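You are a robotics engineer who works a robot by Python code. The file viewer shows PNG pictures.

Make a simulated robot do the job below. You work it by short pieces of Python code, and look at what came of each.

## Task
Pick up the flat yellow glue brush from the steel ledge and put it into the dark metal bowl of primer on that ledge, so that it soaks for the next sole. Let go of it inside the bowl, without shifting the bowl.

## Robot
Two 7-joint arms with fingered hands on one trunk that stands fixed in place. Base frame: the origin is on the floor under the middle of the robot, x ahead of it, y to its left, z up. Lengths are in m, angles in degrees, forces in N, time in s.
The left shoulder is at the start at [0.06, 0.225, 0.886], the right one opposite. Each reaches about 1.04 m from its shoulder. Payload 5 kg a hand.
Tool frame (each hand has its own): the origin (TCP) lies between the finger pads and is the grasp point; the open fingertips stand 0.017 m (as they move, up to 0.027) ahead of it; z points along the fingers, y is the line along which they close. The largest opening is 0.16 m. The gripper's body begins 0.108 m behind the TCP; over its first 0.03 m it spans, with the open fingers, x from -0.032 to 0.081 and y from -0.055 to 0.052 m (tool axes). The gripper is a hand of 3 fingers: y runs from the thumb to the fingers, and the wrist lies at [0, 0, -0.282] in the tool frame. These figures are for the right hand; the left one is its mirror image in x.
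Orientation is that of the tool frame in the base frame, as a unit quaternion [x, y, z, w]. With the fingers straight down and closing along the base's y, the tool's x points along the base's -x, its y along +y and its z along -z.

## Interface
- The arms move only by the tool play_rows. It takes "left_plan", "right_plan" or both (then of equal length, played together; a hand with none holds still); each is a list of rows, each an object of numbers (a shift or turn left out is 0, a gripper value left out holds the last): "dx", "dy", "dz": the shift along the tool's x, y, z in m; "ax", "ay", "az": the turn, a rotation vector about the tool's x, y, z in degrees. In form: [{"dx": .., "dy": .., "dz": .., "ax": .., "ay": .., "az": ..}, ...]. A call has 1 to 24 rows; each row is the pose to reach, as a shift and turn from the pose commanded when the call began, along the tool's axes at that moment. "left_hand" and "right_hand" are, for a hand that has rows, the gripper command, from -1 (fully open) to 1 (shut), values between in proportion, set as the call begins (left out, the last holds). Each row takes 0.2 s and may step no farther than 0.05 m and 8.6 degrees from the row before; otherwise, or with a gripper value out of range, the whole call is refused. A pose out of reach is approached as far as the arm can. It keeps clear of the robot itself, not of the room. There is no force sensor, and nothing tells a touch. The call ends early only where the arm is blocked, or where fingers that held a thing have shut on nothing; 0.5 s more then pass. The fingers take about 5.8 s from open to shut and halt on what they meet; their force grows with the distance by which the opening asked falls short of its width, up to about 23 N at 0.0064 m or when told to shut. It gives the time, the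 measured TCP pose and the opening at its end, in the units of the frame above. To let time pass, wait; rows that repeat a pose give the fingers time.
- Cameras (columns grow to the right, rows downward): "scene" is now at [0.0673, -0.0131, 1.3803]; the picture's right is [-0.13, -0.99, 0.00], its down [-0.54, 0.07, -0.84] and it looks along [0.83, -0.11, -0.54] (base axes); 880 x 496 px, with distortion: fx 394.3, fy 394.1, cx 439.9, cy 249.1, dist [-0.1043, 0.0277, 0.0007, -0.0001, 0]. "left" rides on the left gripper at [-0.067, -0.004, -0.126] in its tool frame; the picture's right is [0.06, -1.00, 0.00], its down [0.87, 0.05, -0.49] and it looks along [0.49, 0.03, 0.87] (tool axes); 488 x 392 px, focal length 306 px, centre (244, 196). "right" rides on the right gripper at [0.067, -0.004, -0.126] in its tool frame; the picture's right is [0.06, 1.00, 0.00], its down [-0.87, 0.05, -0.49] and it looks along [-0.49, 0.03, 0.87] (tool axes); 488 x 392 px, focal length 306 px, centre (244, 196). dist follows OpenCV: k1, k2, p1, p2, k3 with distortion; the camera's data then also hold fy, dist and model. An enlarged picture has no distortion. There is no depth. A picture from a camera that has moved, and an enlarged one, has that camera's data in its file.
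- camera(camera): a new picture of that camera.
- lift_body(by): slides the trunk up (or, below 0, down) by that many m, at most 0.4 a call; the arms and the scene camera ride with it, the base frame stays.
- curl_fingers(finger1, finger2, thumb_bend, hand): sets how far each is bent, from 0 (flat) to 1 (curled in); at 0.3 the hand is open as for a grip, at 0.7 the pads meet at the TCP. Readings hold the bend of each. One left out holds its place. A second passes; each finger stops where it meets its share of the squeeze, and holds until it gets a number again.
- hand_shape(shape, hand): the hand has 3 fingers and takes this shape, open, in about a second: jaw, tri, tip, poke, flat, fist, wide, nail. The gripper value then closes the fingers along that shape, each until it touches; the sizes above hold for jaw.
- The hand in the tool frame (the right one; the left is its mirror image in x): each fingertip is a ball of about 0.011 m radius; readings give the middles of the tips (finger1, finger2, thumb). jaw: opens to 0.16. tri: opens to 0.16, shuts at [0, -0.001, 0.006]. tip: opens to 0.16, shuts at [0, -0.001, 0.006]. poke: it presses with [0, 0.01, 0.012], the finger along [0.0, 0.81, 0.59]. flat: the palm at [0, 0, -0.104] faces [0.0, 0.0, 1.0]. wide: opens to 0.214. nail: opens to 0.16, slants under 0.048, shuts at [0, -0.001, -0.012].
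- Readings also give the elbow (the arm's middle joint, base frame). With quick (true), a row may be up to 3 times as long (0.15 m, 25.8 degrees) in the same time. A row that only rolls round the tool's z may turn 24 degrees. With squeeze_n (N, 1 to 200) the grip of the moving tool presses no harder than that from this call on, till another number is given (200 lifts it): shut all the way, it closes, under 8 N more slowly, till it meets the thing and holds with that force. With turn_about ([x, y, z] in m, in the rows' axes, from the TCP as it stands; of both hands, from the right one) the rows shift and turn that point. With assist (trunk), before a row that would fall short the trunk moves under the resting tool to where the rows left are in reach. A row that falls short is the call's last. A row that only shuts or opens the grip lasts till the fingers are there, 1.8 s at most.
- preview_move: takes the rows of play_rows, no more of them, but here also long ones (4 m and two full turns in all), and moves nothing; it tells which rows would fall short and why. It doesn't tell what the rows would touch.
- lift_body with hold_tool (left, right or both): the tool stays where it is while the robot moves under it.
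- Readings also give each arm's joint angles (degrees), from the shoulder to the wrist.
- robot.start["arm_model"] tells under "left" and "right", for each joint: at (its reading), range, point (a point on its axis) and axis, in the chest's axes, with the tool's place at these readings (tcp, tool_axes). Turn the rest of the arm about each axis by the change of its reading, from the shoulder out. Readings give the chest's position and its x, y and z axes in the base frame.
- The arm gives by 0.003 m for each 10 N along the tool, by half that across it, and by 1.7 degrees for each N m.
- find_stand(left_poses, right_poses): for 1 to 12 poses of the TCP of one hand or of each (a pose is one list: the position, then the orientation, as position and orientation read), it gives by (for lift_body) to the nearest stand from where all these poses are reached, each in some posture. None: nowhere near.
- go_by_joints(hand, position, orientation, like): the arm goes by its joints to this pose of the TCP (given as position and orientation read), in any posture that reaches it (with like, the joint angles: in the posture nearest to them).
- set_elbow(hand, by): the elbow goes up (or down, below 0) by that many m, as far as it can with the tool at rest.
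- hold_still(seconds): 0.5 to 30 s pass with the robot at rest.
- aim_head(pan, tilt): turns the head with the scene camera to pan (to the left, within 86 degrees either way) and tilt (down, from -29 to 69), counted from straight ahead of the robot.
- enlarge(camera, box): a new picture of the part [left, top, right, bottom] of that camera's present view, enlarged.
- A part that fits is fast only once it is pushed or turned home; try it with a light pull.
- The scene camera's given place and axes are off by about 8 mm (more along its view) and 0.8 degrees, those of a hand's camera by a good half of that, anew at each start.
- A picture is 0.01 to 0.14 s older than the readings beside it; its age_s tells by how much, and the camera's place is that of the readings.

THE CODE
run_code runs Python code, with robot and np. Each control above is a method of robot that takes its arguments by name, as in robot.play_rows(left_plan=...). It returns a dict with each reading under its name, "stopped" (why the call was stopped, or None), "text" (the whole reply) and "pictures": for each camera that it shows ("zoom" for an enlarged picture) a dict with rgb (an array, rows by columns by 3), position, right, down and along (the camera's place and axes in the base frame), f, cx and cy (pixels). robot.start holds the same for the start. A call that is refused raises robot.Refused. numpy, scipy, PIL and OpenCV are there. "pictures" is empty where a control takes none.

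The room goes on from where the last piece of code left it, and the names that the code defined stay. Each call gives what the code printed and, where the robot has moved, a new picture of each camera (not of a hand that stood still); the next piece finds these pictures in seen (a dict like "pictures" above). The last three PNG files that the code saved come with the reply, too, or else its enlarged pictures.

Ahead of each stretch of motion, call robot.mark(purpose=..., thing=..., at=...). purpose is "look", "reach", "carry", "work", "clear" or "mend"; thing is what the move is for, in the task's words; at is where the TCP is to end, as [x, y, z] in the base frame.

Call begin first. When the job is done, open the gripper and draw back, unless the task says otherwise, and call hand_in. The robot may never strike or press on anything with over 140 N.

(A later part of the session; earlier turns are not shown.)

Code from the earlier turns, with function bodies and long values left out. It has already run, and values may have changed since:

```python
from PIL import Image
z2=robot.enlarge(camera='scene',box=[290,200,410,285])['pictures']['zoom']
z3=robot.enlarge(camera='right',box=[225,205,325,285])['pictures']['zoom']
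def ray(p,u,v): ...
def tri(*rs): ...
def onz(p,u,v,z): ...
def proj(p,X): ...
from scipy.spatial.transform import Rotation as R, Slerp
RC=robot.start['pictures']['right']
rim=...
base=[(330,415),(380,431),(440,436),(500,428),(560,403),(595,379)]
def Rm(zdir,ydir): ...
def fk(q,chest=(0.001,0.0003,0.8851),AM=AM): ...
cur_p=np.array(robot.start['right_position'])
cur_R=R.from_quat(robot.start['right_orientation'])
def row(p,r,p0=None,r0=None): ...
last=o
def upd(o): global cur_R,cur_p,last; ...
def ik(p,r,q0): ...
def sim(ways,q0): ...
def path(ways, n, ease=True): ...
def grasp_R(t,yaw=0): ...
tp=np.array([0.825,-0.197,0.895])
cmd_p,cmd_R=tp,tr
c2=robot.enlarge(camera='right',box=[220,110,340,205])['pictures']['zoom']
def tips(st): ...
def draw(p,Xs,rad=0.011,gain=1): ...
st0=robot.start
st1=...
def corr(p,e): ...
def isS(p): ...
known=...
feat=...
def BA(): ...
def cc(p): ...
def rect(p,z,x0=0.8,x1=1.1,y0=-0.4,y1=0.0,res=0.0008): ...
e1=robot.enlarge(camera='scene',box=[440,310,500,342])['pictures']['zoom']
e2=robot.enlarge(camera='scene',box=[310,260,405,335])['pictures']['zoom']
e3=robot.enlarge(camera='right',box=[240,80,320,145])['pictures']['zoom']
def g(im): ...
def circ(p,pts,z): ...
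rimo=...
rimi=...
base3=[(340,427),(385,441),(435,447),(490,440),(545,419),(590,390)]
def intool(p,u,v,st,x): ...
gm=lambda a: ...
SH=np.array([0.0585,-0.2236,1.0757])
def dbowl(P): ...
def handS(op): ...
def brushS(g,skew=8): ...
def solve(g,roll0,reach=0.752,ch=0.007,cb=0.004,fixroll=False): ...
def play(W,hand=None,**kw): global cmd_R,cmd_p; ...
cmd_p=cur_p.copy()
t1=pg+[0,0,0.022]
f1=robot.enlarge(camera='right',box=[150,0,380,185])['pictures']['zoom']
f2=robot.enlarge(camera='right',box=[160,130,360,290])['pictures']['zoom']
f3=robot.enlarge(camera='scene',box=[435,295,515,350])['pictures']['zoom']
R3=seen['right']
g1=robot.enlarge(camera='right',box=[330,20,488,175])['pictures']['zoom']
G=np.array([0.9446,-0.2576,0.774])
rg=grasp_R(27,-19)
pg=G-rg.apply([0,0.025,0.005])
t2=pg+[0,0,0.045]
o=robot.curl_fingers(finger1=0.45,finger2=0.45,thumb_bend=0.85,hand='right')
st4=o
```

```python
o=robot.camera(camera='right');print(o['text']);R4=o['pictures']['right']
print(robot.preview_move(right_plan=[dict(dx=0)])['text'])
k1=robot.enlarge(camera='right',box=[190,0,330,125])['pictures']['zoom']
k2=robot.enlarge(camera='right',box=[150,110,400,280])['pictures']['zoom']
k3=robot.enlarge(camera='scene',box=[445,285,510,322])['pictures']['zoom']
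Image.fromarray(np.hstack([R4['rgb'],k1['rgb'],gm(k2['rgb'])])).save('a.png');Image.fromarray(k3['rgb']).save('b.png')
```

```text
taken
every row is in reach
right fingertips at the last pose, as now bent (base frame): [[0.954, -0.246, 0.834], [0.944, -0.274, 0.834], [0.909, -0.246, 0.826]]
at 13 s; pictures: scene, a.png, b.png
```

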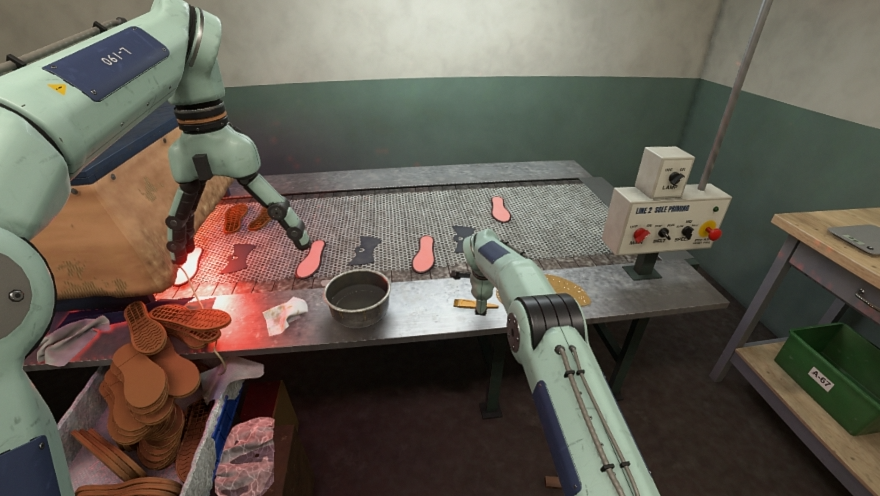

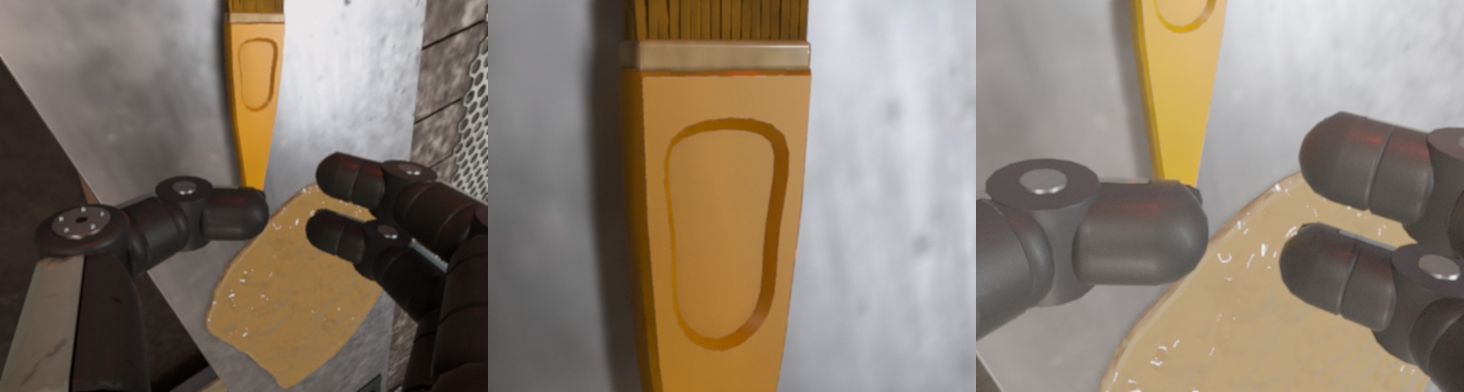

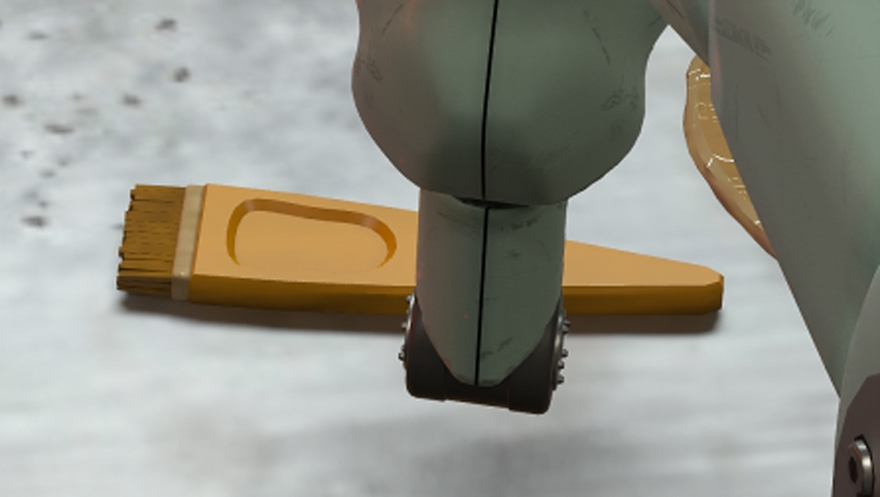

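```python
print('th dip',intool(R4,184,187,st4,.014),'pip',intool(R4,82,218,st4,.017),'f1 dip',intool(R4,411,171,st4,.028))
for n,L in {'nearF':[(g1,270,137),(k1,153,76),(k3,193,274)],'farF':[(g1,389,151),(k1,322,75),(k3,209,185)],'rec':[(g1,250,356),(k1,229,352),(k3,397,245)],'nearFbottom':[(g1,240,130),(k1,134,70),(k3,189,303)]}.items():
    print(n,tri(*[ray(cc(p),u,v) for p,u,v in L]),tri(*[ray(cc(p),u,v) for p,u,v in L[:2]])[0])
t3=cmd_p+[0,0,-0.025]
robot.mark(purpose='reach',thing='flat yellow glue brush',at=list(t3))
o=play([(cmd_p+(t3-cmd_p)*s,rg) for s in np.linspace(0,1,9)[1:]]);st5=o;print(tips(o))
```

```text
th dip [ 0.014  -0.0306 -0.0223] pip [ 0.017  -0.0564 -0.0515] f1 dip [ 0.028   0.0538 -0.0268]
nearF (array([ 0.9507, -0.1846,  0.7675]), [np.float64(0.0007431579874174633), np.float64(0.00018628254710689187), np.float64(0.0007331323194357718)]) [ 0.9518 -0.1848  0.7653]
farF (array([ 0.9821, -0.1935,  0.7662]), [np.float64(0.0006601180578044551), np.float64(0.0003220173968693791), np.float64(0.0008981411625902044)]) [ 0.9829 -0.1936  0.7647]
rec (array([ 0.9528, -0.2319,  0.7683]), [np.float64(0.0010871152175388281), np.float64(0.0004112446915776993), np.float64(0.0014306907846499725)]) [ 0.9537 -0.2326  0.7659]
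nearFbottom (array([ 0.9515, -0.1843,  0.7582]), [np.float64(0.0007195638803988426), np.float64(0.000369249444631627), np.float64(0.0005171653514355045)]) [ 0.9526 -0.1846  0.7559]
every row is in reach
right fingertips at the last pose, as now bent (base frame): [[0.954, -0.246, 0.809], [0.944, -0.274, 0.809], [0.909, -0.246, 0.801]]
clock: 15.6
right_position: [0.9222, -0.2511, 0.7871]
right_orientation: [0.791, 0.565, 0.136, 0.191]
right_width: 0.035
right_shape: fingers
right_bend: [0.49, 0.5, 0.87]
right_fingertips: [[0.0146, 0.0522, 0.0047], [-0.015, 0.0518, 0.0022], [-0.0002, 0.0182, -0.0288]]
right_joint angles: [-5.6, 77.0, -18.8, 36.5, -28.9, 50.0, 15.8]
right_elbow: [0.4589, -0.2178, 1.1346]
right joints allow a turn about the tool's z of: [170.0, -190.0]
chest position: [-0.0013, 0.001, 1.0757] 
stopped: None
err [ 0.0008 -0.0015 -0.    ] [-0.1226 -0.0046 -0.0764]
[[ 0.9729 -0.253   0.8067]
 [ 0.9619 -0.2806  0.8088]
 [ 0.925  -0.2523  0.821 ]]
at 16 s; pictures: scene, right
```

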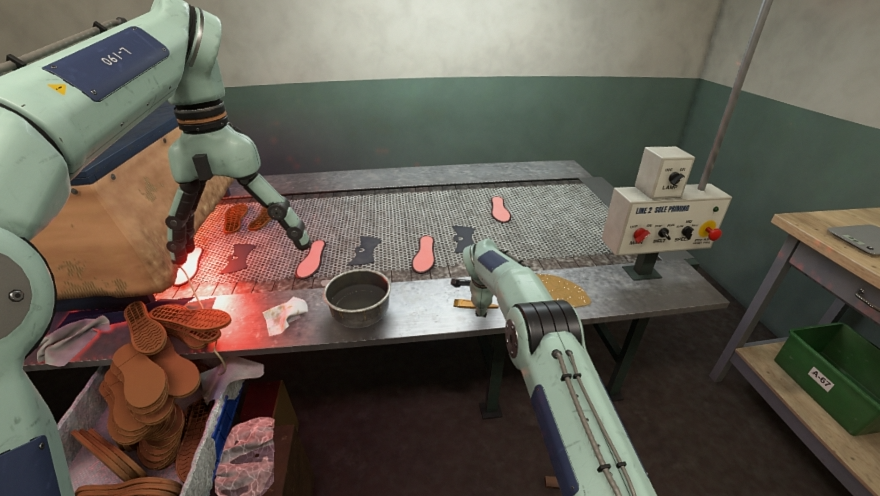

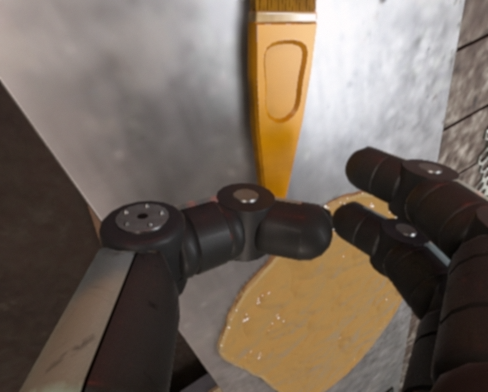

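```python
R5=seen['right']
m1=robot.enlarge(camera='right',box=[90,150,350,300])['pictures']['zoom']
m2=robot.enlarge(camera='right',box=[320,130,488,290])['pictures']['zoom']
m3=robot.enlarge(camera='right',box=[210,0,370,200])['pictures']['zoom']
Image.fromarray(np.hstack([gm(m1['rgb']),gm(m2['rgb']),m3['rgb']])).save('a.png')
print('th dip',intool(R5,246,194,st5,.014),'pip',intool(R5,143,215,st5,.017),'f1 dip',intool(R5,431,170,st5,.0276),'f2 dip',intool(R5,406,232,st5,-.002))
print('open: th dip',intool(RC,48,182,st0,.014),'pip',intool(RC,29,230,st0,.017))
print(robot.preview_move(right_plan=[dict(dx=0)])['text'])
```

```text
th dip [ 0.014  -0.0053 -0.0239] pip [ 0.017  -0.039  -0.0471] f1 dip [ 0.0276  0.0657 -0.0218] f2 dip [-0.002   0.0653 -0.0217]
open: th dip [ 0.014  -0.0834 -0.0239] pip [ 0.017  -0.0686 -0.0587]
every row is in reach
right fingertips at the last pose, as now bent (base frame): [[0.972, -0.252, 0.807], [0.962, -0.28, 0.808], [0.924, -0.252, 0.821]]
at 16 s; pictures: scene, a.png
```

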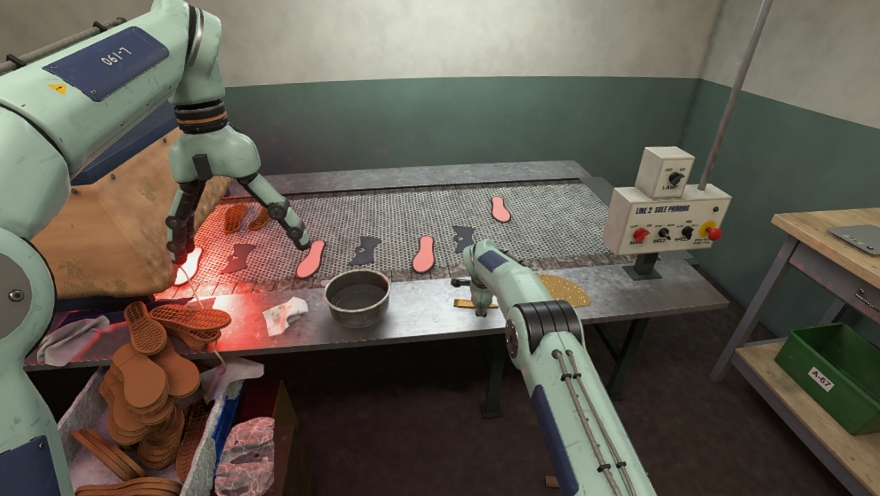

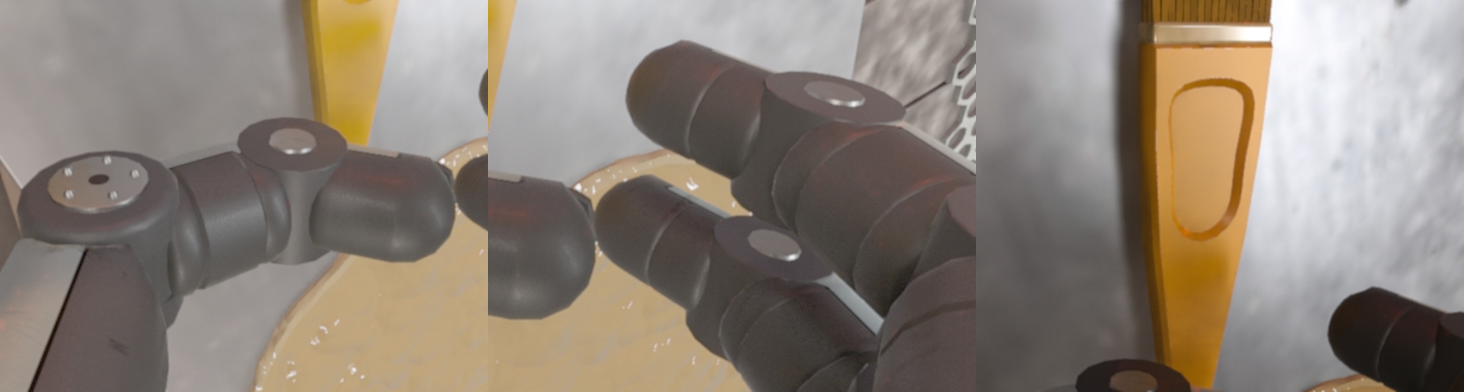

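```python
feat.update({'nearF2':[(g1,270,137),(k1,153,76),(k3,193,274),(m3,179,46)],'farF2':[(g1,389,151),(k1,322,75),(k3,209,185),(m3,297,46)],
'nearFb2':[(g1,240,130),(k1,134,70),(k3,189,303),(m3,165,42)],'speck':[(f2,185,262),(c2,181,277),(f3,570,290)]})
known+= [(m1,tips(st5)[2],(397,207)),(m2,tips(st5)[0],(197,98))]
eS,eR,PT=BA()
zt=(PT['nearF2'][2]+PT['farF2'][2])/2
for p,u,v in [(k3,722,280),(m3,216,241),(m3,183,241),(m3,267,241),(m3,185,310),(m3,251,310),(m3,188,355),(m3,241,355),(m3,180,150),(m3,285,150)]: print(onz(cc(p),u,v,zt))
for z in (0.756,0.758,0.76,0.762):
    print(z,[onz(cc(p),u,v,z)[0].round(4) for p,u,v in[(e3,106,20),(e3,113,380),(z3,0,123),(z3,487,146),(e1,0,357),(e1,879,273),(f1,56,5),(f1,137,385),(R4,1,56),(R4,90,187),(R5,1,77),(R5,95,217)]])
```

```text
rms 0.6885236591026708 eS [0.001  0.0076 0.0006] [-0.655  -0.3393 -0.3261] eR [-0.0048 -0.002  -0.0052] [ 0.4364 -0.4755 -0.1812]
[ 0.2  1.5  0.1 -1.3 -0.7 -0.7 -1.6 -0.7 -1.   1.5 -1.6 -0.6  0.2 -0.8
  0.5 -0.5  1.   0.2 -0.6 -1.5 -1.2  0.2 -0.9 -0.7  0.6  0.   1.   0.4
 -0.1  0.6  0.8  0.4  0.6  1.2 -2.4  0.1  0.6 -0.1 -0.4  0.3 -0.3  0.1
 -0.2 -0.3 -0.2 -0.   0.8  0.3 -0.   0.7  0.1  0.2 -0.1 -0.4  0.1  0.2
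  0.1  0.1 -0.3  0.1 -0.2 -0.1 -0.1 -0.  -0.3 -0.   0.2 -0.7 -0.5 -1.4
 -0.3 -0.8  0.  -0.4 -0.3 -0.7 -0.5  0.1  0.  -0.   0.5 -0.2  0.1  0.2
  0.2  0.4  0.2  0.5  0.3  0.6  0.1  0.2  0.4 -0.4  0.2 -1.  -0.2  0.5
 -0.3  1.5  0.6 -0.5  1.  -0.8 -0.3  0.4 -1.3  1.4  0.7 -1.2  0.6 -0.6
 -0.   0.5 -1.   1.9  0.3  0.2 -0.2 -0.2 -0.   0.3]
farF [ 0.8868 -0.1513  0.7682] [0.001  0.0006 0.0017]
nearF [ 0.8561 -0.1494  0.7673] [0.0009 0.0006 0.0016]
tip [ 0.8649 -0.2684  0.7675] [0.0008 0.0007 0.0015]
rec [ 0.8699 -0.1952  0.7675] [0.0009 0.0006 0.0016]
sa [ 0.9806 -0.1532  0.7595] [0.0025 0.0008 0.0031]
si [ 0.9247 -0.1154  0.7573] [0.0027 0.0009 0.0027]
nearF2 [ 0.9515 -0.185   0.7646] [0.0012 0.0008 0.0018]
farF2 [ 0.9836 -0.194   0.7631] [0.0016 0.0009 0.0019]
nearFb2 [ 0.9528 -0.1849  0.7547] [0.0012 0.0008 0.0019]
speck [ 0.8562 -0.2588  0.7576] [0.0006 0.0013 0.0019]
[ 0.9366 -0.3048  0.7638]
[ 0.9523 -0.2323  0.7638]
[ 0.9427 -0.2283  0.7638]
[ 0.9682 -0.2391  0.7638]
[ 0.9387 -0.2478  0.7638]
[ 0.9595 -0.2581  0.7638]
[ 0.9363 -0.2623  0.7638]
[ 0.9535 -0.2716  0.7638]
[ 0.9472 -0.2059  0.7638]
[ 0.9773 -0.2165  0.7638]
0.756 [np.float64(0.8512), np.float64(0.8511), np.float64(0.8535), np.float64(0.852), np.float64(0.8517), np.float64(0.8529), np.float64(0.8512), np.float64(0.8509), np.float64(0.8517), np.float64(0.8518), np.float64(0.8517), np.float64(0.85)]
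0.758 [np.float64(0.8509), np.float64(0.8508), np.float64(0.8521), np.float64(0.8506), np.float64(0.8497), np.float64(0.8509), np.float64(0.851), np.float64(0.8507), np.float64(0.852), np.float64(0.8522), np.float64(0.8521), np.float64(0.8504)]
0.76 [np.float64(0.8506), np.float64(0.8505), np.float64(0.8506), np.float64(0.8492), np.float64(0.8478), np.float64(0.849), np.float64(0.8507), np.float64(0.8504), np.float64(0.8524), np.float64(0.8526), np.float64(0.8526), np.float64(0.8509)]
0.762 [np.float64(0.8502), np.float64(0.8501), np.float64(0.8492), np.float64(0.8478), np.float64(0.8458), np.float64(0.847), np.float64(0.8505), np.float64(0.8502), np.float64(0.8528), np.float64(0.8529), np.float64(0.853), np.float64(0.8513)]
at 16 s; pictures: none, as the robot has not moved
```

```python
for z in (0.83,0.84,0.85): print('rim',z,circ(e2,rimo,z),circ(e2,rimi,z),circ(z2,rim,z))
print('base',circ(e2,base3,0.758),circ(z2,base,0.758))
def mkhand(F,T):
    Sx=[]
    def chain(L):
        L=np.array(L)
        for a,b in zip(L[:-1],L[1:]):
            for t in np.linspace(0,1,5): Sx.append(a+(b-a)*t)
    for x in (0.015,-0.015):
        chain([[x,F[0][0]-.002,F[0][1]+.011,0.004],[x,*F[0],0.011],[x,*F[1],0.015],[x,*F[2],0.016],[x,0.035,-0.106,0.015]])
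    chain([[0,T[0][0]+.003,T[0][1]+.011,0.004],[0,*T[0],0.012],[0,*T[1],0.016],[0,*T[2],0.019],[0,-0.035,-0.104,0.017]])
    for x in(-.015,.015): chain([[x,-0.04,-0.125,0.022],[x,0.04,-0.125,0.022]])
    chain([[0.03,-0.004,-0.14,0.012],[0.069,-0.004,-0.133,0.02]])
    return np.array(Sx)
HS=np.vstack([mkhand([(.036,.008),(.051,-.014),(.060,-.054)],[(-.016,.006),(-.035,-.011),(-.051,-.05)]),mkhand([(.043,.008),(.056,-.015),(.062,-.055)],[(-.023,.007),(-.041,-.012),(-.054,-.051)])])
def brushS(g):
    Sx=[]
    for s,w in [(0.002,.014),(0.02,.0135),(0.04,.013),(0.06,.011),(0.09,.007),(0.11,.004),(0.131,0)]:
        for k in(-1,1): Sx.append([g-s,k*w,0])
    P=(R.from_euler('x',18,degrees=True)).apply(Sx)+[0,0.010,0.008]
    return np.c_[P,np.full(len(P),0.0045)]
for gd in (0.062,0.068,0.08):
    for roll in (-10,0,10,20):
        p,r,c,com,a,b=solve(gd,roll,fixroll=True);off=r.apply([0,.01,.018])
        print(gd,roll,'ok' if c>-1e-4 else 'NO',p,'tilt',round(np.degrees(np.arccos(-r.apply([0,0,1])[2]))),'com',com+off,'bristle',a+off,'end',b+off)
```

```text
rim 0.83 [0.9862 0.1138 0.0999] [0.9866 0.1142 0.0901] [0.9916 0.1152 0.1009]
rim 0.84 [0.9736 0.1121 0.0986] [0.974  0.1125 0.0888] [0.9746 0.1128 0.099 ]
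rim 0.85 [0.961  0.1104 0.0972] [0.9615 0.1107 0.0876] [0.9575 0.1104 0.0972]
base [0.9778 0.1141 0.0778] [0.9773 0.1136 0.0764]
0.062 -10 ok [0.9964 0.0926 0.8357] tilt 60 com [0.9974 0.1025 0.8267] bristle [0.9739 0.0831 0.7774] end [1.0286 0.1282 0.8923]
0.062 0 ok [0.9939 0.11   0.8337] tilt 62 com [0.9953 0.1212 0.8265] bristle [0.9698 0.112  0.7752] end [1.0292 0.1335 0.8946]
0.062 10 ok [0.9933 0.1172 0.8323] tilt 63 com [0.9953 0.1293 0.8269] bristle [0.9677 0.1301 0.7759] end [1.032  0.1282 0.8946]
0.062 20 ok [0.9863 0.126  0.8324] tilt 61 com [0.9891 0.1385 0.8282] bristle [0.9577 0.1482 0.7804] end [1.0308 0.1256 0.8917]
0.068 -10 ok [0.9922 0.0928 0.8365] tilt 58 com [0.9898 0.1008 0.8226] bristle [0.9652 0.0812 0.7739] end [1.0225 0.1268 0.8872]
0.068 0 ok [0.9954 0.1147 0.8354] tilt 65 com [0.9938 0.1256 0.8234] bristle [0.9706 0.1178 0.7709] end [1.0247 0.136  0.8932]
0.068 10 ok [0.9933 0.1172 0.8323] tilt 63 com [0.9924 0.1294 0.8216] bristle [0.9648 0.1301 0.7706] end [1.0291 0.1283 0.8893]
0.068 20 ok [0.9866 0.1257 0.8324] tilt 61 com [0.9862 0.1391 0.8233] bristle [0.955  0.1488 0.7753] end [1.0276 0.1262 0.8869]
0.08 -10 ok [0.9805 0.0869 0.8434] tilt 55 com [0.9706 0.0909 0.8203] bristle [0.9436 0.0706 0.7731] end [1.0064 0.1178 0.883 ]
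0.08 0 ok [0.9777 0.1147 0.8417] tilt 61 com [0.9676 0.1238 0.8202] bristle [0.9399 0.1149 0.77  ] end [1.0043 0.1357 0.8868]
0.08 10 ok [0.9746 0.1176 0.8363] tilt 55 com [0.9641 0.1291 0.8162] bristle [0.9291 0.1271 0.77  ] end [1.0106 0.1316 0.8775]
0.08 20 ok [0.9772 0.1265 0.8349] tilt 58 com [0.9675 0.1418 0.817 ] bristle [0.9316 0.15   0.7722] end [1.0151 0.1309 0.8765]
at 16 s; pictures: none, as the robot has not moved
```

```python
H=np.array([0.9855,-0.243,0.7705])
rk=grasp_R(33.5,-17)
pk=H-rk.apply([0,0.035,0.008]);print(pk,np.linalg.norm(pk+rk.apply([0,0,-.282])-SH))
t4=pk+[0,0,0.014]
robot.mark(purpose='reach',thing='flat yellow glue brush',at=list(t4))
o=robot.curl_fingers(finger1=0.58,finger2=0.58,thumb_bend=0.96,hand='right');upd(o);print(o['right_bend'],o['right_fingertips'],o['stopped'])
cur_p,cur_R=cmd_p,cmd_R
o=play(path(([(cmd_p+t4)/2+[0.005,0,0.008],t4],rk),8));st6=o;print(tips(o))
```

```text
[ 0.9534 -0.2332  0.7579] 0.7514498470406565
[0.57, 0.57, 0.96] [[0.0149, 0.0373, 0.0053], [-0.0149, 0.0371, 0.0056], [0.0001, 0.0256, -0.042]] None
every row is in reach
right fingertips at the last pose, as now bent (base frame): [[0.991, -0.23, 0.787], [0.982, -0.259, 0.787], [0.952, -0.234, 0.821]]
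clock: 19.0
right_position: [0.9534, -0.2347, 0.7726]
right_orientation: [0.77, 0.569, 0.171, 0.233]
right_width: 0.0336
right_shape: fingers
right_bend: [0.57, 0.57, 0.97]
right_fingertips: [[0.0149, 0.0373, 0.0053], [-0.0149, 0.0371, 0.0056], [0.0005, 0.0271, -0.039]]
right_joint angles: [-5.7, 82.4, -20.1, 30.6, -29.4, 44.0, 19.6]
right_elbow: [0.4644, -0.2046, 1.1008]
right joints allow a turn about the tool's z of: [170.0, -200.0]
chest position: [-0.0013, 0.0011, 1.0757] 
stopped: None
err [ 0.     -0.0015  0.0007] [-0.0945 -0.1449  0.0305]
[[ 0.9903 -0.2304  0.7888]
 [ 0.9815 -0.2589  0.7885]
 [ 0.9545 -0.2344  0.8201]]
at 19 s; pictures: scene, right
```

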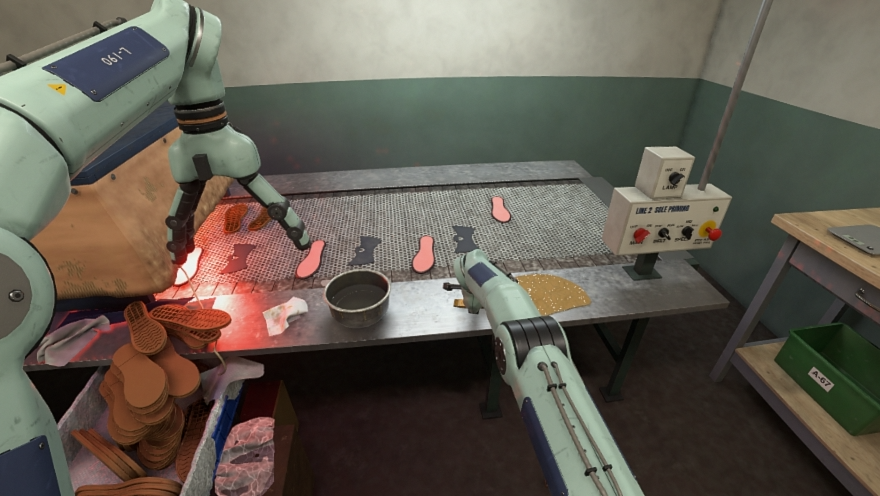

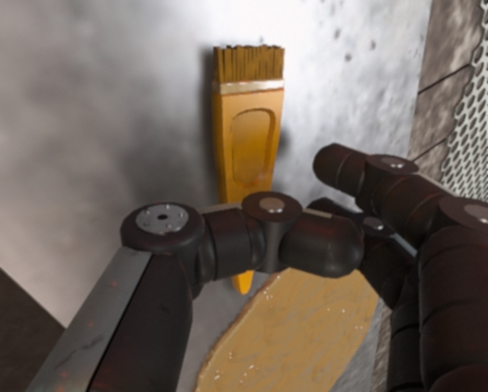

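```python
R6=seen['right']
def w(st,X): return np.array(st['right_position'])+R.from_quat(st['right_orientation']).apply(X)
for n,uv,x in [('th dip',(272,204),.014),('th pip',(163,216),.017),('f1 dip',(394,161),.0276),('f1 pip',(478,212),.029)]:
    X=intool(R6,*uv,st6,x);print(n,X,w(st6,X))
print('pip radius',intool(R6,121,222,st6,.015)-intool(R6,204,222,st6,.015))
p1=robot.enlarge(camera='right',box=[185,35,315,140])['pictures']['zoom']
p2=robot.enlarge(camera='right',box=[195,110,375,250])['pictures']['zoom']
p3=robot.enlarge(camera='right',box=[205,245,285,310])['pictures']['zoom']
```

```text
th dip [ 0.014   0.0033 -0.0322] [ 0.9431 -0.2168  0.8012]
th pip [ 0.017  -0.0327 -0.0487] [ 0.9066 -0.2025  0.795 ]
f1 dip [ 0.0276  0.0516 -0.0163] [ 0.994  -0.2182  0.8147]
f1 pip [ 0.029   0.0581 -0.0561] [ 0.9786 -0.212   0.8515]
pip radius [ 0.     -0.0257 -0.0025]
at 19 s; pictures: 131_zoom.png, 132_zoom.png, 133_zoom.png
```

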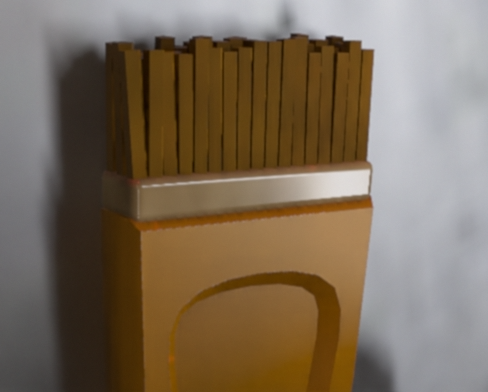

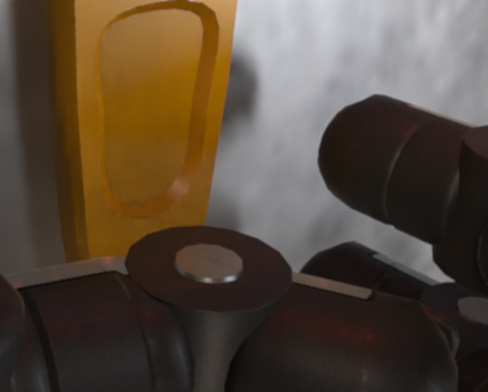

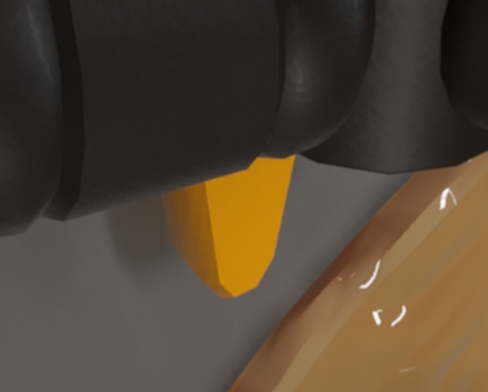

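```python
for z in (0.763,0.765,0.767,0.769,0.771):
    a,b,c=onz(cc(p1),142,231,z),onz(cc(p1),372,208,z),onz(cc(p3),244,292,z)
    print(z,a,b,c,np.linalg.norm(a-b).round(4),np.linalg.norm((a+b)/2-c).round(4),onz(cc(p2),235,10,z),onz(cc(p2),207,220,z))
print(np.linalg.norm((PT['nearF']+PT['farF'])/2-PT['tip']))
feat['nearF2'].append((p1,142,231));feat['farF2'].append((p1,372,208));feat['nearFb2'].append((p1,104,207));feat['tip2']=[(p3,244,292),(k3,722,278)]
eS2,eR2,PT2=BA()
```

```text
0.763 [ 0.952  -0.1872  0.763 ] [ 0.9835 -0.1959  0.763 ] [ 0.935  -0.3104  0.763 ] 0.0326 0.1233 [ 0.9806 -0.205   0.763 ] [ 0.9676 -0.2445  0.763 ]
0.765 [ 0.9511 -0.1864  0.765 ] [ 0.982 -0.195  0.765] [ 0.9343 -0.3074  0.765 ] 0.0321 0.1211 [ 0.9792 -0.2039  0.765 ] [ 0.9664 -0.2427  0.765 ]
0.767 [ 0.9501 -0.1856  0.767 ] [ 0.9805 -0.1941  0.767 ] [ 0.9337 -0.3044  0.767 ] 0.0315 0.1189 [ 0.9777 -0.2028  0.767 ] [ 0.9651 -0.2409  0.767 ]
0.769 [ 0.9492 -0.1849  0.769 ] [ 0.9789 -0.1931  0.769 ] [ 0.933  -0.3015  0.769 ] 0.0309 0.1167 [ 0.9762 -0.2017  0.769 ] [ 0.9639 -0.2391  0.769 ]
0.771 [ 0.9482 -0.1841  0.771 ] [ 0.9774 -0.1922  0.771 ] [ 0.9324 -0.2985  0.771 ] 0.0303 0.1145 [ 0.9747 -0.2006  0.771 ] [ 0.9627 -0.2373  0.771 ]
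0.11825596538056217
rms 0.7521229103623384 eS [0.001  0.0082 0.0005] [-0.5923 -0.3472 -0.3062] eR [-0.005  -0.0022 -0.0057] [ 0.3793 -0.4189 -0.0806]
[ 0.2  1.6  0.1 -1.2 -0.7 -0.6 -1.7 -0.7 -1.1  1.3 -1.4 -0.3  0.6 -0.7
  0.4 -0.5  1.   0.  -0.5 -1.1 -1.1  0.3 -1.  -0.7  0.5 -0.   1.   0.4
 -0.   0.6  0.8  0.4  0.6  1.1 -2.6  0.1  0.5 -0.2 -0.4  0.2 -0.3  0.1
 -0.2 -0.3 -0.2 -0.   0.7  0.2 -0.   0.5  0.1  0.2 -0.1 -0.3  0.1  0.2
  0.1 -0.  -0.3  0.  -0.2 -0.1 -0.1 -0.  -0.3  0.   0.2 -0.8 -0.5 -1.5
 -0.3 -0.8  0.1 -0.3 -0.3 -0.7 -0.4  0.2  0.1 -0.1  0.5 -0.3  0.2  0.2
  0.2  0.3  0.2  0.3  0.2  0.5  0.1  0.1  1.2  0.2 -0.4 -0.5 -0.2  0.3
 -0.5  2.2 -0.3 -1.7  1.4  0.2  0.1 -0.1 -0.4  0.3 -1.6  2.1 -0.  -1.9
  1.3 -0.8 -0.2 -0.1 -0.1  0.3 -1.4  2.4  0.5 -1.4  0.5  0.3 -0.4 -0.4
 -0.   0.4  0.1  0.  -0.1  0.2]
farF [ 0.8868 -0.1511  0.7689] [0.001  0.0006 0.0017]
nearF [ 0.8562 -0.1492  0.768 ] [0.0009 0.0006 0.0015]
tip [ 0.8649 -0.2682  0.7681] [0.0008 0.0007 0.0014]
rec [ 0.8699 -0.1951  0.7682] [0.0009 0.0006 0.0016]
sa [ 0.9807 -0.1532  0.7601] [0.0025 0.0008 0.0031]
si [ 0.925  -0.1153  0.7579] [0.0027 0.0009 0.0027]
nearF2 [ 0.9501 -0.1845  0.767 ] [0.001  0.0007 0.0016]
farF2 [ 0.9814 -0.1933  0.7661] [0.0014 0.0008 0.0016]
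nearFb2 [ 0.9513 -0.1844  0.7573] [0.0011 0.0007 0.0017]
speck [ 0.8561 -0.2586  0.7581] [0.0006 0.0013 0.0019]
tip2 [ 0.9332 -0.3034  0.7678] [0.0009 0.0019 0.0015]
at 19 s; pictures: none, as the robot has not moved
```

```python
eS,eR,PT=eS2,eR2,PT2
FM=np.array([0,0.0372,0.0055])
def fpose(X,t,yaw):
    r=grasp_R(t,yaw);return np.array(X)-r.apply(FM),r
X0=cmd_p+cmd_R.apply(FM);print(X0)
W=[fpose([0.9848,-0.243,0.7835],33.5,-17),fpose([0.9842,-0.243,0.777],33.5,-17),fpose([0.983,-0.243,0.7725],33.5,-17),fpose([0.981,-0.243,0.7706],33.4,-17)]
for x,t in [(0.9775,33.2),(0.973,33),(0.967,32.6),(0.960,32.2),(0.953,31.8),(0.947,31.4),(0.943,31.2)]: W.append(fpose([x,-0.243,0.7706],t,-17))
robot.mark(purpose='work',thing='flat yellow glue brush',at=list(W[-1][0]))
o=play(W);st7=o;print(tips(o))
```

```text
[ 0.9859 -0.2431  0.7878]
every row is in reach
right fingertips at the last pose, as now bent (base frame): [[0.948, -0.23, 0.77], [0.939, -0.258, 0.77], [0.913, -0.235, 0.804]]
clock: 21.7
right_position: [0.9103, -0.2345, 0.757]
right_orientation: [0.773, 0.573, 0.162, 0.219]
right_width: 0.0375
right_shape: fingers
right_bend: [0.57, 0.58, 1.0]
right_fingertips: [[0.015, 0.0371, 0.0071], [-0.0148, 0.0347, 0.0056], [0.0003, 0.0277, -0.0429]]
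right_joint angles: [-9.2, 74.3, -21.9, 51.8, -28.5, 32.0, 27.4]
right_elbow: [0.4533, -0.2041, 1.1616]
right joints allow a turn about the tool's z of: [190.0, -210.0]
chest position: [-0.0014, 0.001, 1.0757] 
stopped: None
err [ 0.0005 -0.0016  0.001 ] [-0.414   0.0205 -0.0909]
[[ 0.9485 -0.2304  0.7704]
 [ 0.9371 -0.2581  0.7704]
 [ 0.9114 -0.2345  0.8081]]
at 22 s; pictures: scene, right
```

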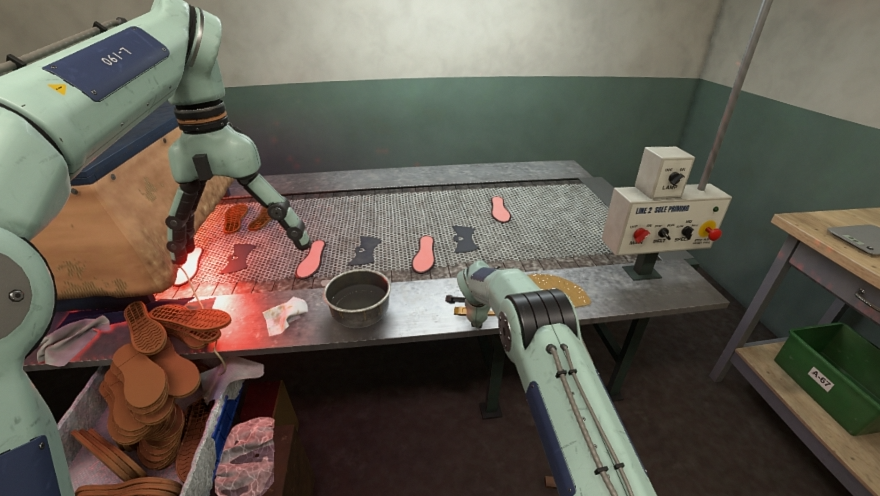

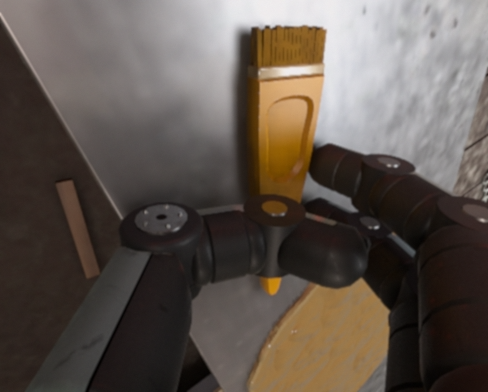

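```python
R7=seen['right']
for z in (0.766,0.7675,0.769):
    a,b,c=onz(cc(R7),260,81,z),onz(cc(R7),324,75,z),onz(cc(R7),273,293,z)
    print(z,a,b,c,np.linalg.norm(a-b).round(4),np.linalg.norm((a+b)/2-c).round(4),'near',onz(cc(R7),261,190,z),'far',onz(cc(R7),303,190,z))
print('edge',onz(cc(R7),1,13,.758),onz(cc(R7),122,220,.758))
q1=robot.enlarge(camera='right',box=[230,50,380,210])['pictures']['zoom']
```

```text
0.766 [ 0.9164 -0.1794  0.766 ] [ 0.9471 -0.1872  0.766 ] [ 0.9024 -0.2987  0.766 ] 0.0317 0.1191 near [ 0.908  -0.2252  0.766 ] far [ 0.931  -0.2383  0.766 ]
0.7675 [ 0.9154 -0.1789  0.7675] [ 0.9457 -0.1865  0.7675] [ 0.9017 -0.2963  0.7675] 0.0312 0.1173 near [ 0.9072 -0.2239  0.7675] far [ 0.9298 -0.2368  0.7675]
0.769 [ 0.9145 -0.1783  0.769 ] [ 0.9443 -0.1858  0.769 ] [ 0.901 -0.294  0.769] 0.0307 0.1154 near [ 0.9064 -0.2227  0.769 ] far [ 0.9287 -0.2353  0.769 ]
edge [ 0.8516 -0.1427  0.758 ] [ 0.8513 -0.2119  0.758 ]
at 22 s; pictures: 137_zoom.png
```

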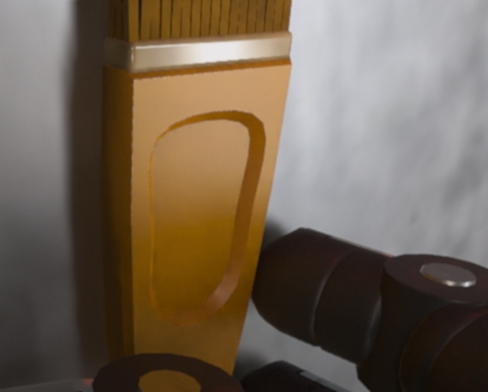

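```python
W=[]
for s in np.linspace(0,1,10)[1:]:
    e=0.4*s+0.6*(3*s*s-2*s**3)
    W.append(fpose([0.943-0.056*e,-0.243,0.7704+0.0005*e],31.2-5*e,-17))
robot.mark(purpose='work',thing='flat yellow glue brush',at=list(W[-1][0]))
W+=[fpose([0.8878,-0.243,0.773],25.5,-17),fpose([0.8895,-0.2445,0.781],23,-17),fpose([0.889,-0.248,0.792],19.5,-17),fpose([0.888,-0.251,0.799],17,-17)]
o=play(W)
robot.mark(purpose='reach',thing='flat yellow glue brush',at=[0.853,-0.24,0.766])
o=robot.curl_fingers(finger1=0.56,finger2=0.56,thumb_bend=0.62,hand='right');upd(o);st8=o;print(o['right_bend'],o['right_fingertips'],o['stopped']);print(tips(o))
```

```text
every row is in reach
right fingertips at the last pose, as now bent (base frame): [[0.89, -0.237, 0.799], [0.881, -0.265, 0.798], [0.865, -0.245, 0.843]]
clock: 25.1
right_position: [0.8525, -0.243, 0.7925]
right_orientation: [0.796, 0.588, 0.089, 0.118]
right_width: 0.0394
right_shape: fingers
right_bend: [0.57, 0.57, 0.96]
right_fingertips: [[0.015, 0.0363, 0.0055], [-0.0146, 0.036, 0.006], [-0.0002, 0.0269, -0.0446]]
right_joint angles: [-6.5, 67.8, -15.7, 51.9, -28.4, 53.3, 11.3]
right_elbow: [0.4436, -0.2353, 1.2001]
right joints allow a turn about the tool's z of: [200.0, -190.0]
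chest position: [-0.0013, 0.0009, 1.0756] 
stopped: None
err [ 0.0001 -0.0029 -0.0009] [0.012  0.1396 0.1148]
[0.56, 0.56, 0.76] [[0.0148, 0.0376, 0.0054], [-0.0153, 0.0389, 0.006], [-0.0001, 0.0076, -0.0187]] None
[[ 0.8929 -0.2397  0.7983]
 [ 0.8854 -0.2689  0.798 ]
 [ 0.8544 -0.2435  0.8125]]
at 26 s; pictures: scene, right
```

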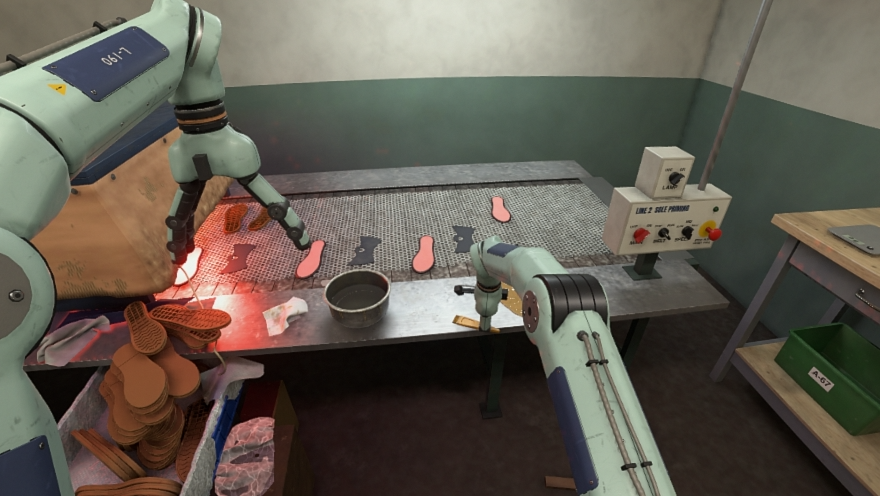

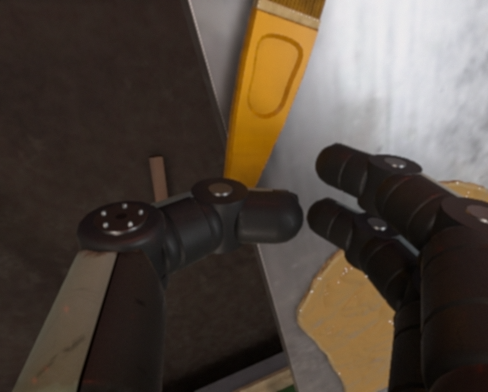

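```python
R8=seen['right']
r1=robot.enlarge(camera='right',box=[160,0,400,200])['pictures']['zoom']
r2=robot.enlarge(camera='scene',box=[445,305,510,345])['pictures']['zoom']
z=0.7675
for n,uv in dict(nF=(257,11),fF=(318,31),n1=(238,100),f1=(294,100),n2=(229,175),f2=(259,178),rec=(262,118)).items(): print(n,onz(cc(R8),*uv,z))
print('edge',onz(cc(R8),190,1,.758),onz(cc(R8),297,388,.758))
```

```text
nF [ 0.8772 -0.1687  0.7675]
fF [ 0.905  -0.1835  0.7675]
n1 [ 0.8598 -0.2028  0.7675]
f1 [ 0.8884 -0.2116  0.7675]
n2 [ 0.8451 -0.2402  0.7675]
f2 [ 0.8611 -0.2485  0.7675]
rec [ 0.8698 -0.2153  0.7675]
edge [ 0.8514 -0.1587  0.758 ] [ 0.8512 -0.516   0.758 ]
at 26 s; pictures: 142_zoom.png, 143_zoom.png
```

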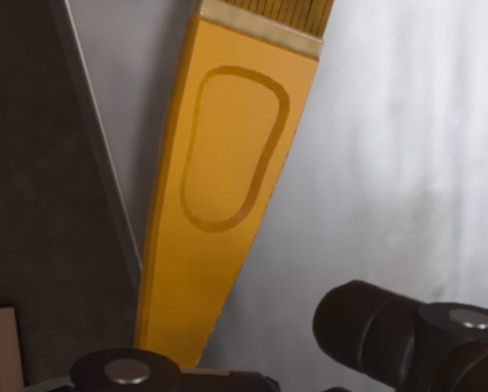

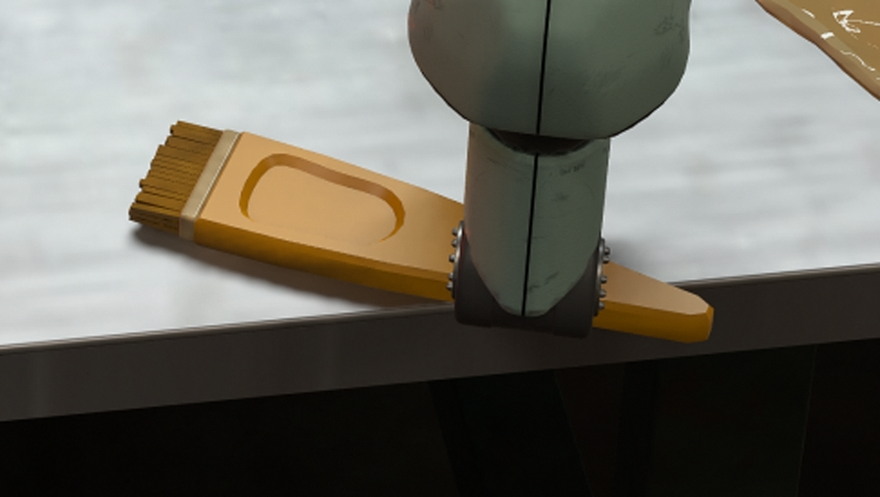

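```python
rg=grasp_R(16.5,-34)
pg=np.array([0.8715,-0.250,0.7721])-rg.apply([0,0.027,0.0057]);print(pg)
off=cur_p-cmd_p;print(off)
cmd_p=cmd_p+[0.0003,-0.002,0]   # steady offset seen in the readings
t5=pg+[0,0,0.022]
robot.mark(purpose='reach',thing='flat yellow glue brush',at=list(pg))
cur_p,cur_R=cmd_p,cmd_R
o=play(path(([(cmd_p+t5)/2+[0,0,0.002],t5],rg),6));st9=o;print(tips(o))
```

```text
[ 0.8487 -0.2346  0.7699]
[ 0.0003 -0.0027 -0.001 ]
every row is in reach
right fingertips at the last pose, as now bent (base frame): [[0.889, -0.242, 0.797], [0.873, -0.268, 0.797], [0.85, -0.234, 0.812]]
clock: 28.1
right_position: [0.8496, -0.235, 0.7926]
right_orientation: [0.875, 0.463, 0.068, 0.126]
right_width: 0.0522
right_shape: fingers
right_bend: [0.56, 0.56, 0.62]
right_fingertips: [[0.0148, 0.0376, 0.0054], [-0.0153, 0.0389, 0.006], [-0.0002, -0.0273, 0.0042]]
right_joint angles: [-10.3, 71.5, -22.1, 47.0, -27.6, 59.7, 27.3]
right_elbow: [0.449, -0.2003, 1.1829]
right joints allow a turn about the tool's z of: [180.0, -210.0]
chest position: [-0.0012, 0.001, 1.0757] 
stopped: None
err [ 0.0009 -0.0004  0.0007] [0.0408 0.068  0.2394]
[[ 0.889  -0.2439  0.7981]
 [ 0.8732 -0.2696  0.7978]
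 [ 0.8288 -0.2211  0.7808]]
at 28 s; pictures: scene, right
```

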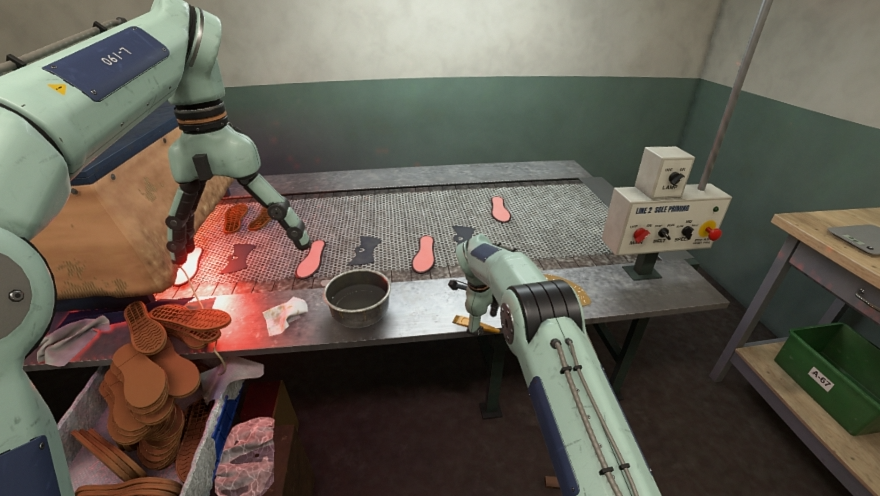

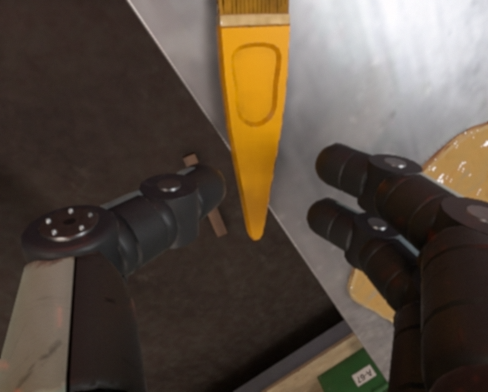

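```python
R9=seen['right'];z=0.7675
for n,uv in dict(nF=(223,29),fF=(288,28),n1=(234,150),f1=(277,150),tip=(256,239)).items(): print(n,onz(cc(R9),*uv,z))
t6=cmd_p+[-0.001,0.0005,-0.0225]
robot.mark(purpose='reach',thing='flat yellow glue brush',at=list(t6))
o=play([(cmd_p+(t6-cmd_p)*s,rg) for s in (0.25,0.6,0.87,1)]);st10=o;print(tips(o))
s1=robot.enlarge(camera='right',box=[160,90,380,280])['pictures']['zoom']
```

```text
nF [ 0.8777 -0.1706  0.7675]
fF [ 0.9038 -0.1858  0.7675]
n1 [ 0.8527 -0.2207  0.7675]
f1 [ 0.8723 -0.2354  0.7675]
tip [ 0.8329 -0.2807  0.7675]
every row is in reach
right fingertips at the last pose, as now bent (base frame): [[0.888, -0.242, 0.775], [0.872, -0.267, 0.775], [0.827, -0.219, 0.758]]
clock: 29.2
right_position: [0.849, -0.2342, 0.7706]
right_orientation: [0.874, 0.464, 0.067, 0.128]
right_width: 0.0528
right_shape: fingers
right_bend: [0.56, 0.56, 0.62]
right_fingertips: [[0.0148, 0.0376, 0.0054], [-0.0153, 0.0389, 0.006], [-0.0005, -0.0283, 0.0053]]
right_joint angles: [-9.7, 73.2, -21.9, 46.9, -27.2, 57.8, 28.3]
right_elbow: [0.4522, -0.204, 1.1699]
right joints allow a turn about the tool's z of: [170.0, -210.0]
chest position: [-0.0012, 0.001, 1.0756] 
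stopped: None
err [ 0.0013 -0.0001  0.0012] [-0.113  -0.1164  0.0561]
[[ 0.8884 -0.243   0.7762]
 [ 0.8727 -0.2687  0.776 ]
 [ 0.8275 -0.2203  0.7574]]
at 29 s; pictures: scene, right, 149_zoom.png
```

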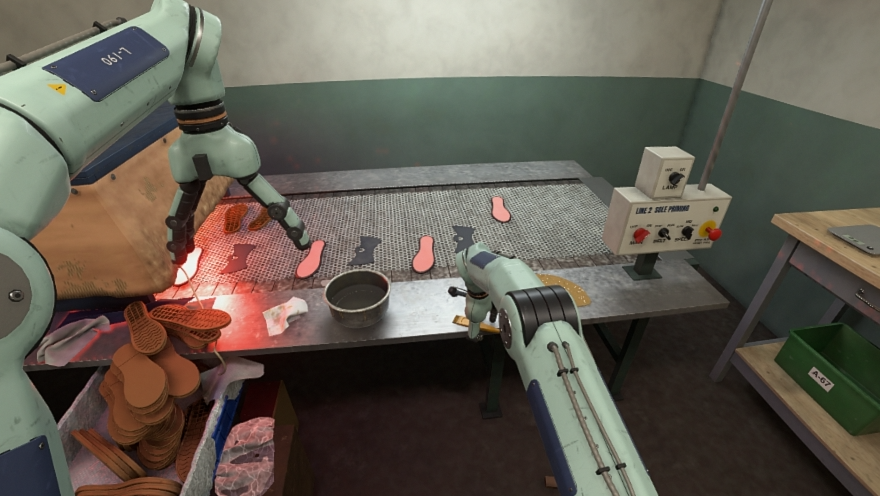

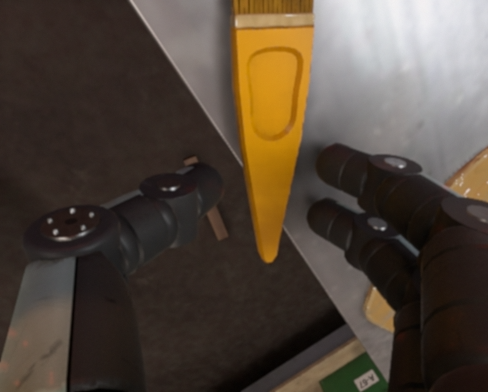

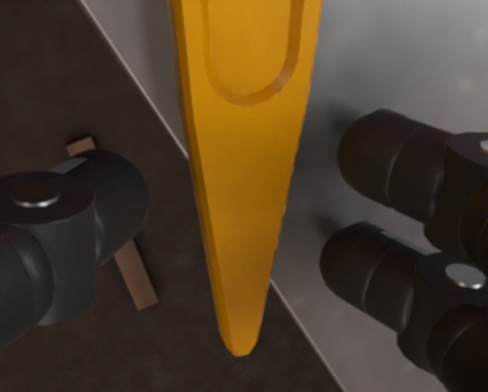

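```python
o=robot.curl_fingers(finger1=0.69,finger2=0.69,thumb_bend=0.72,hand='right');upd(o);st11=o;print(o['right_bend'],o['right_fingertips'],o['right_width'],o['stopped'],cur_p);print(tips(o))
s2=robot.enlarge(camera='right',box=[160,90,380,280])['pictures']['zoom']
s3=robot.enlarge(camera='scene',box=[445,305,510,345])['pictures']['zoom']
```

```text
[0.59, 0.6, 0.71] [[0.0148, 0.0312, 0.0099], [-0.0147, 0.0292, 0.0092], [-0.0001, -0.0104, 0.0039]] 0.0293 None [ 0.8485 -0.2341  0.7723]
[[ 0.8839 -0.2402  0.7719]
 [ 0.8656 -0.2634  0.7719]
 [ 0.8411 -0.2292  0.7656]]
at 30 s; pictures: scene, right, 152_zoom.png, 153_zoom.png
```

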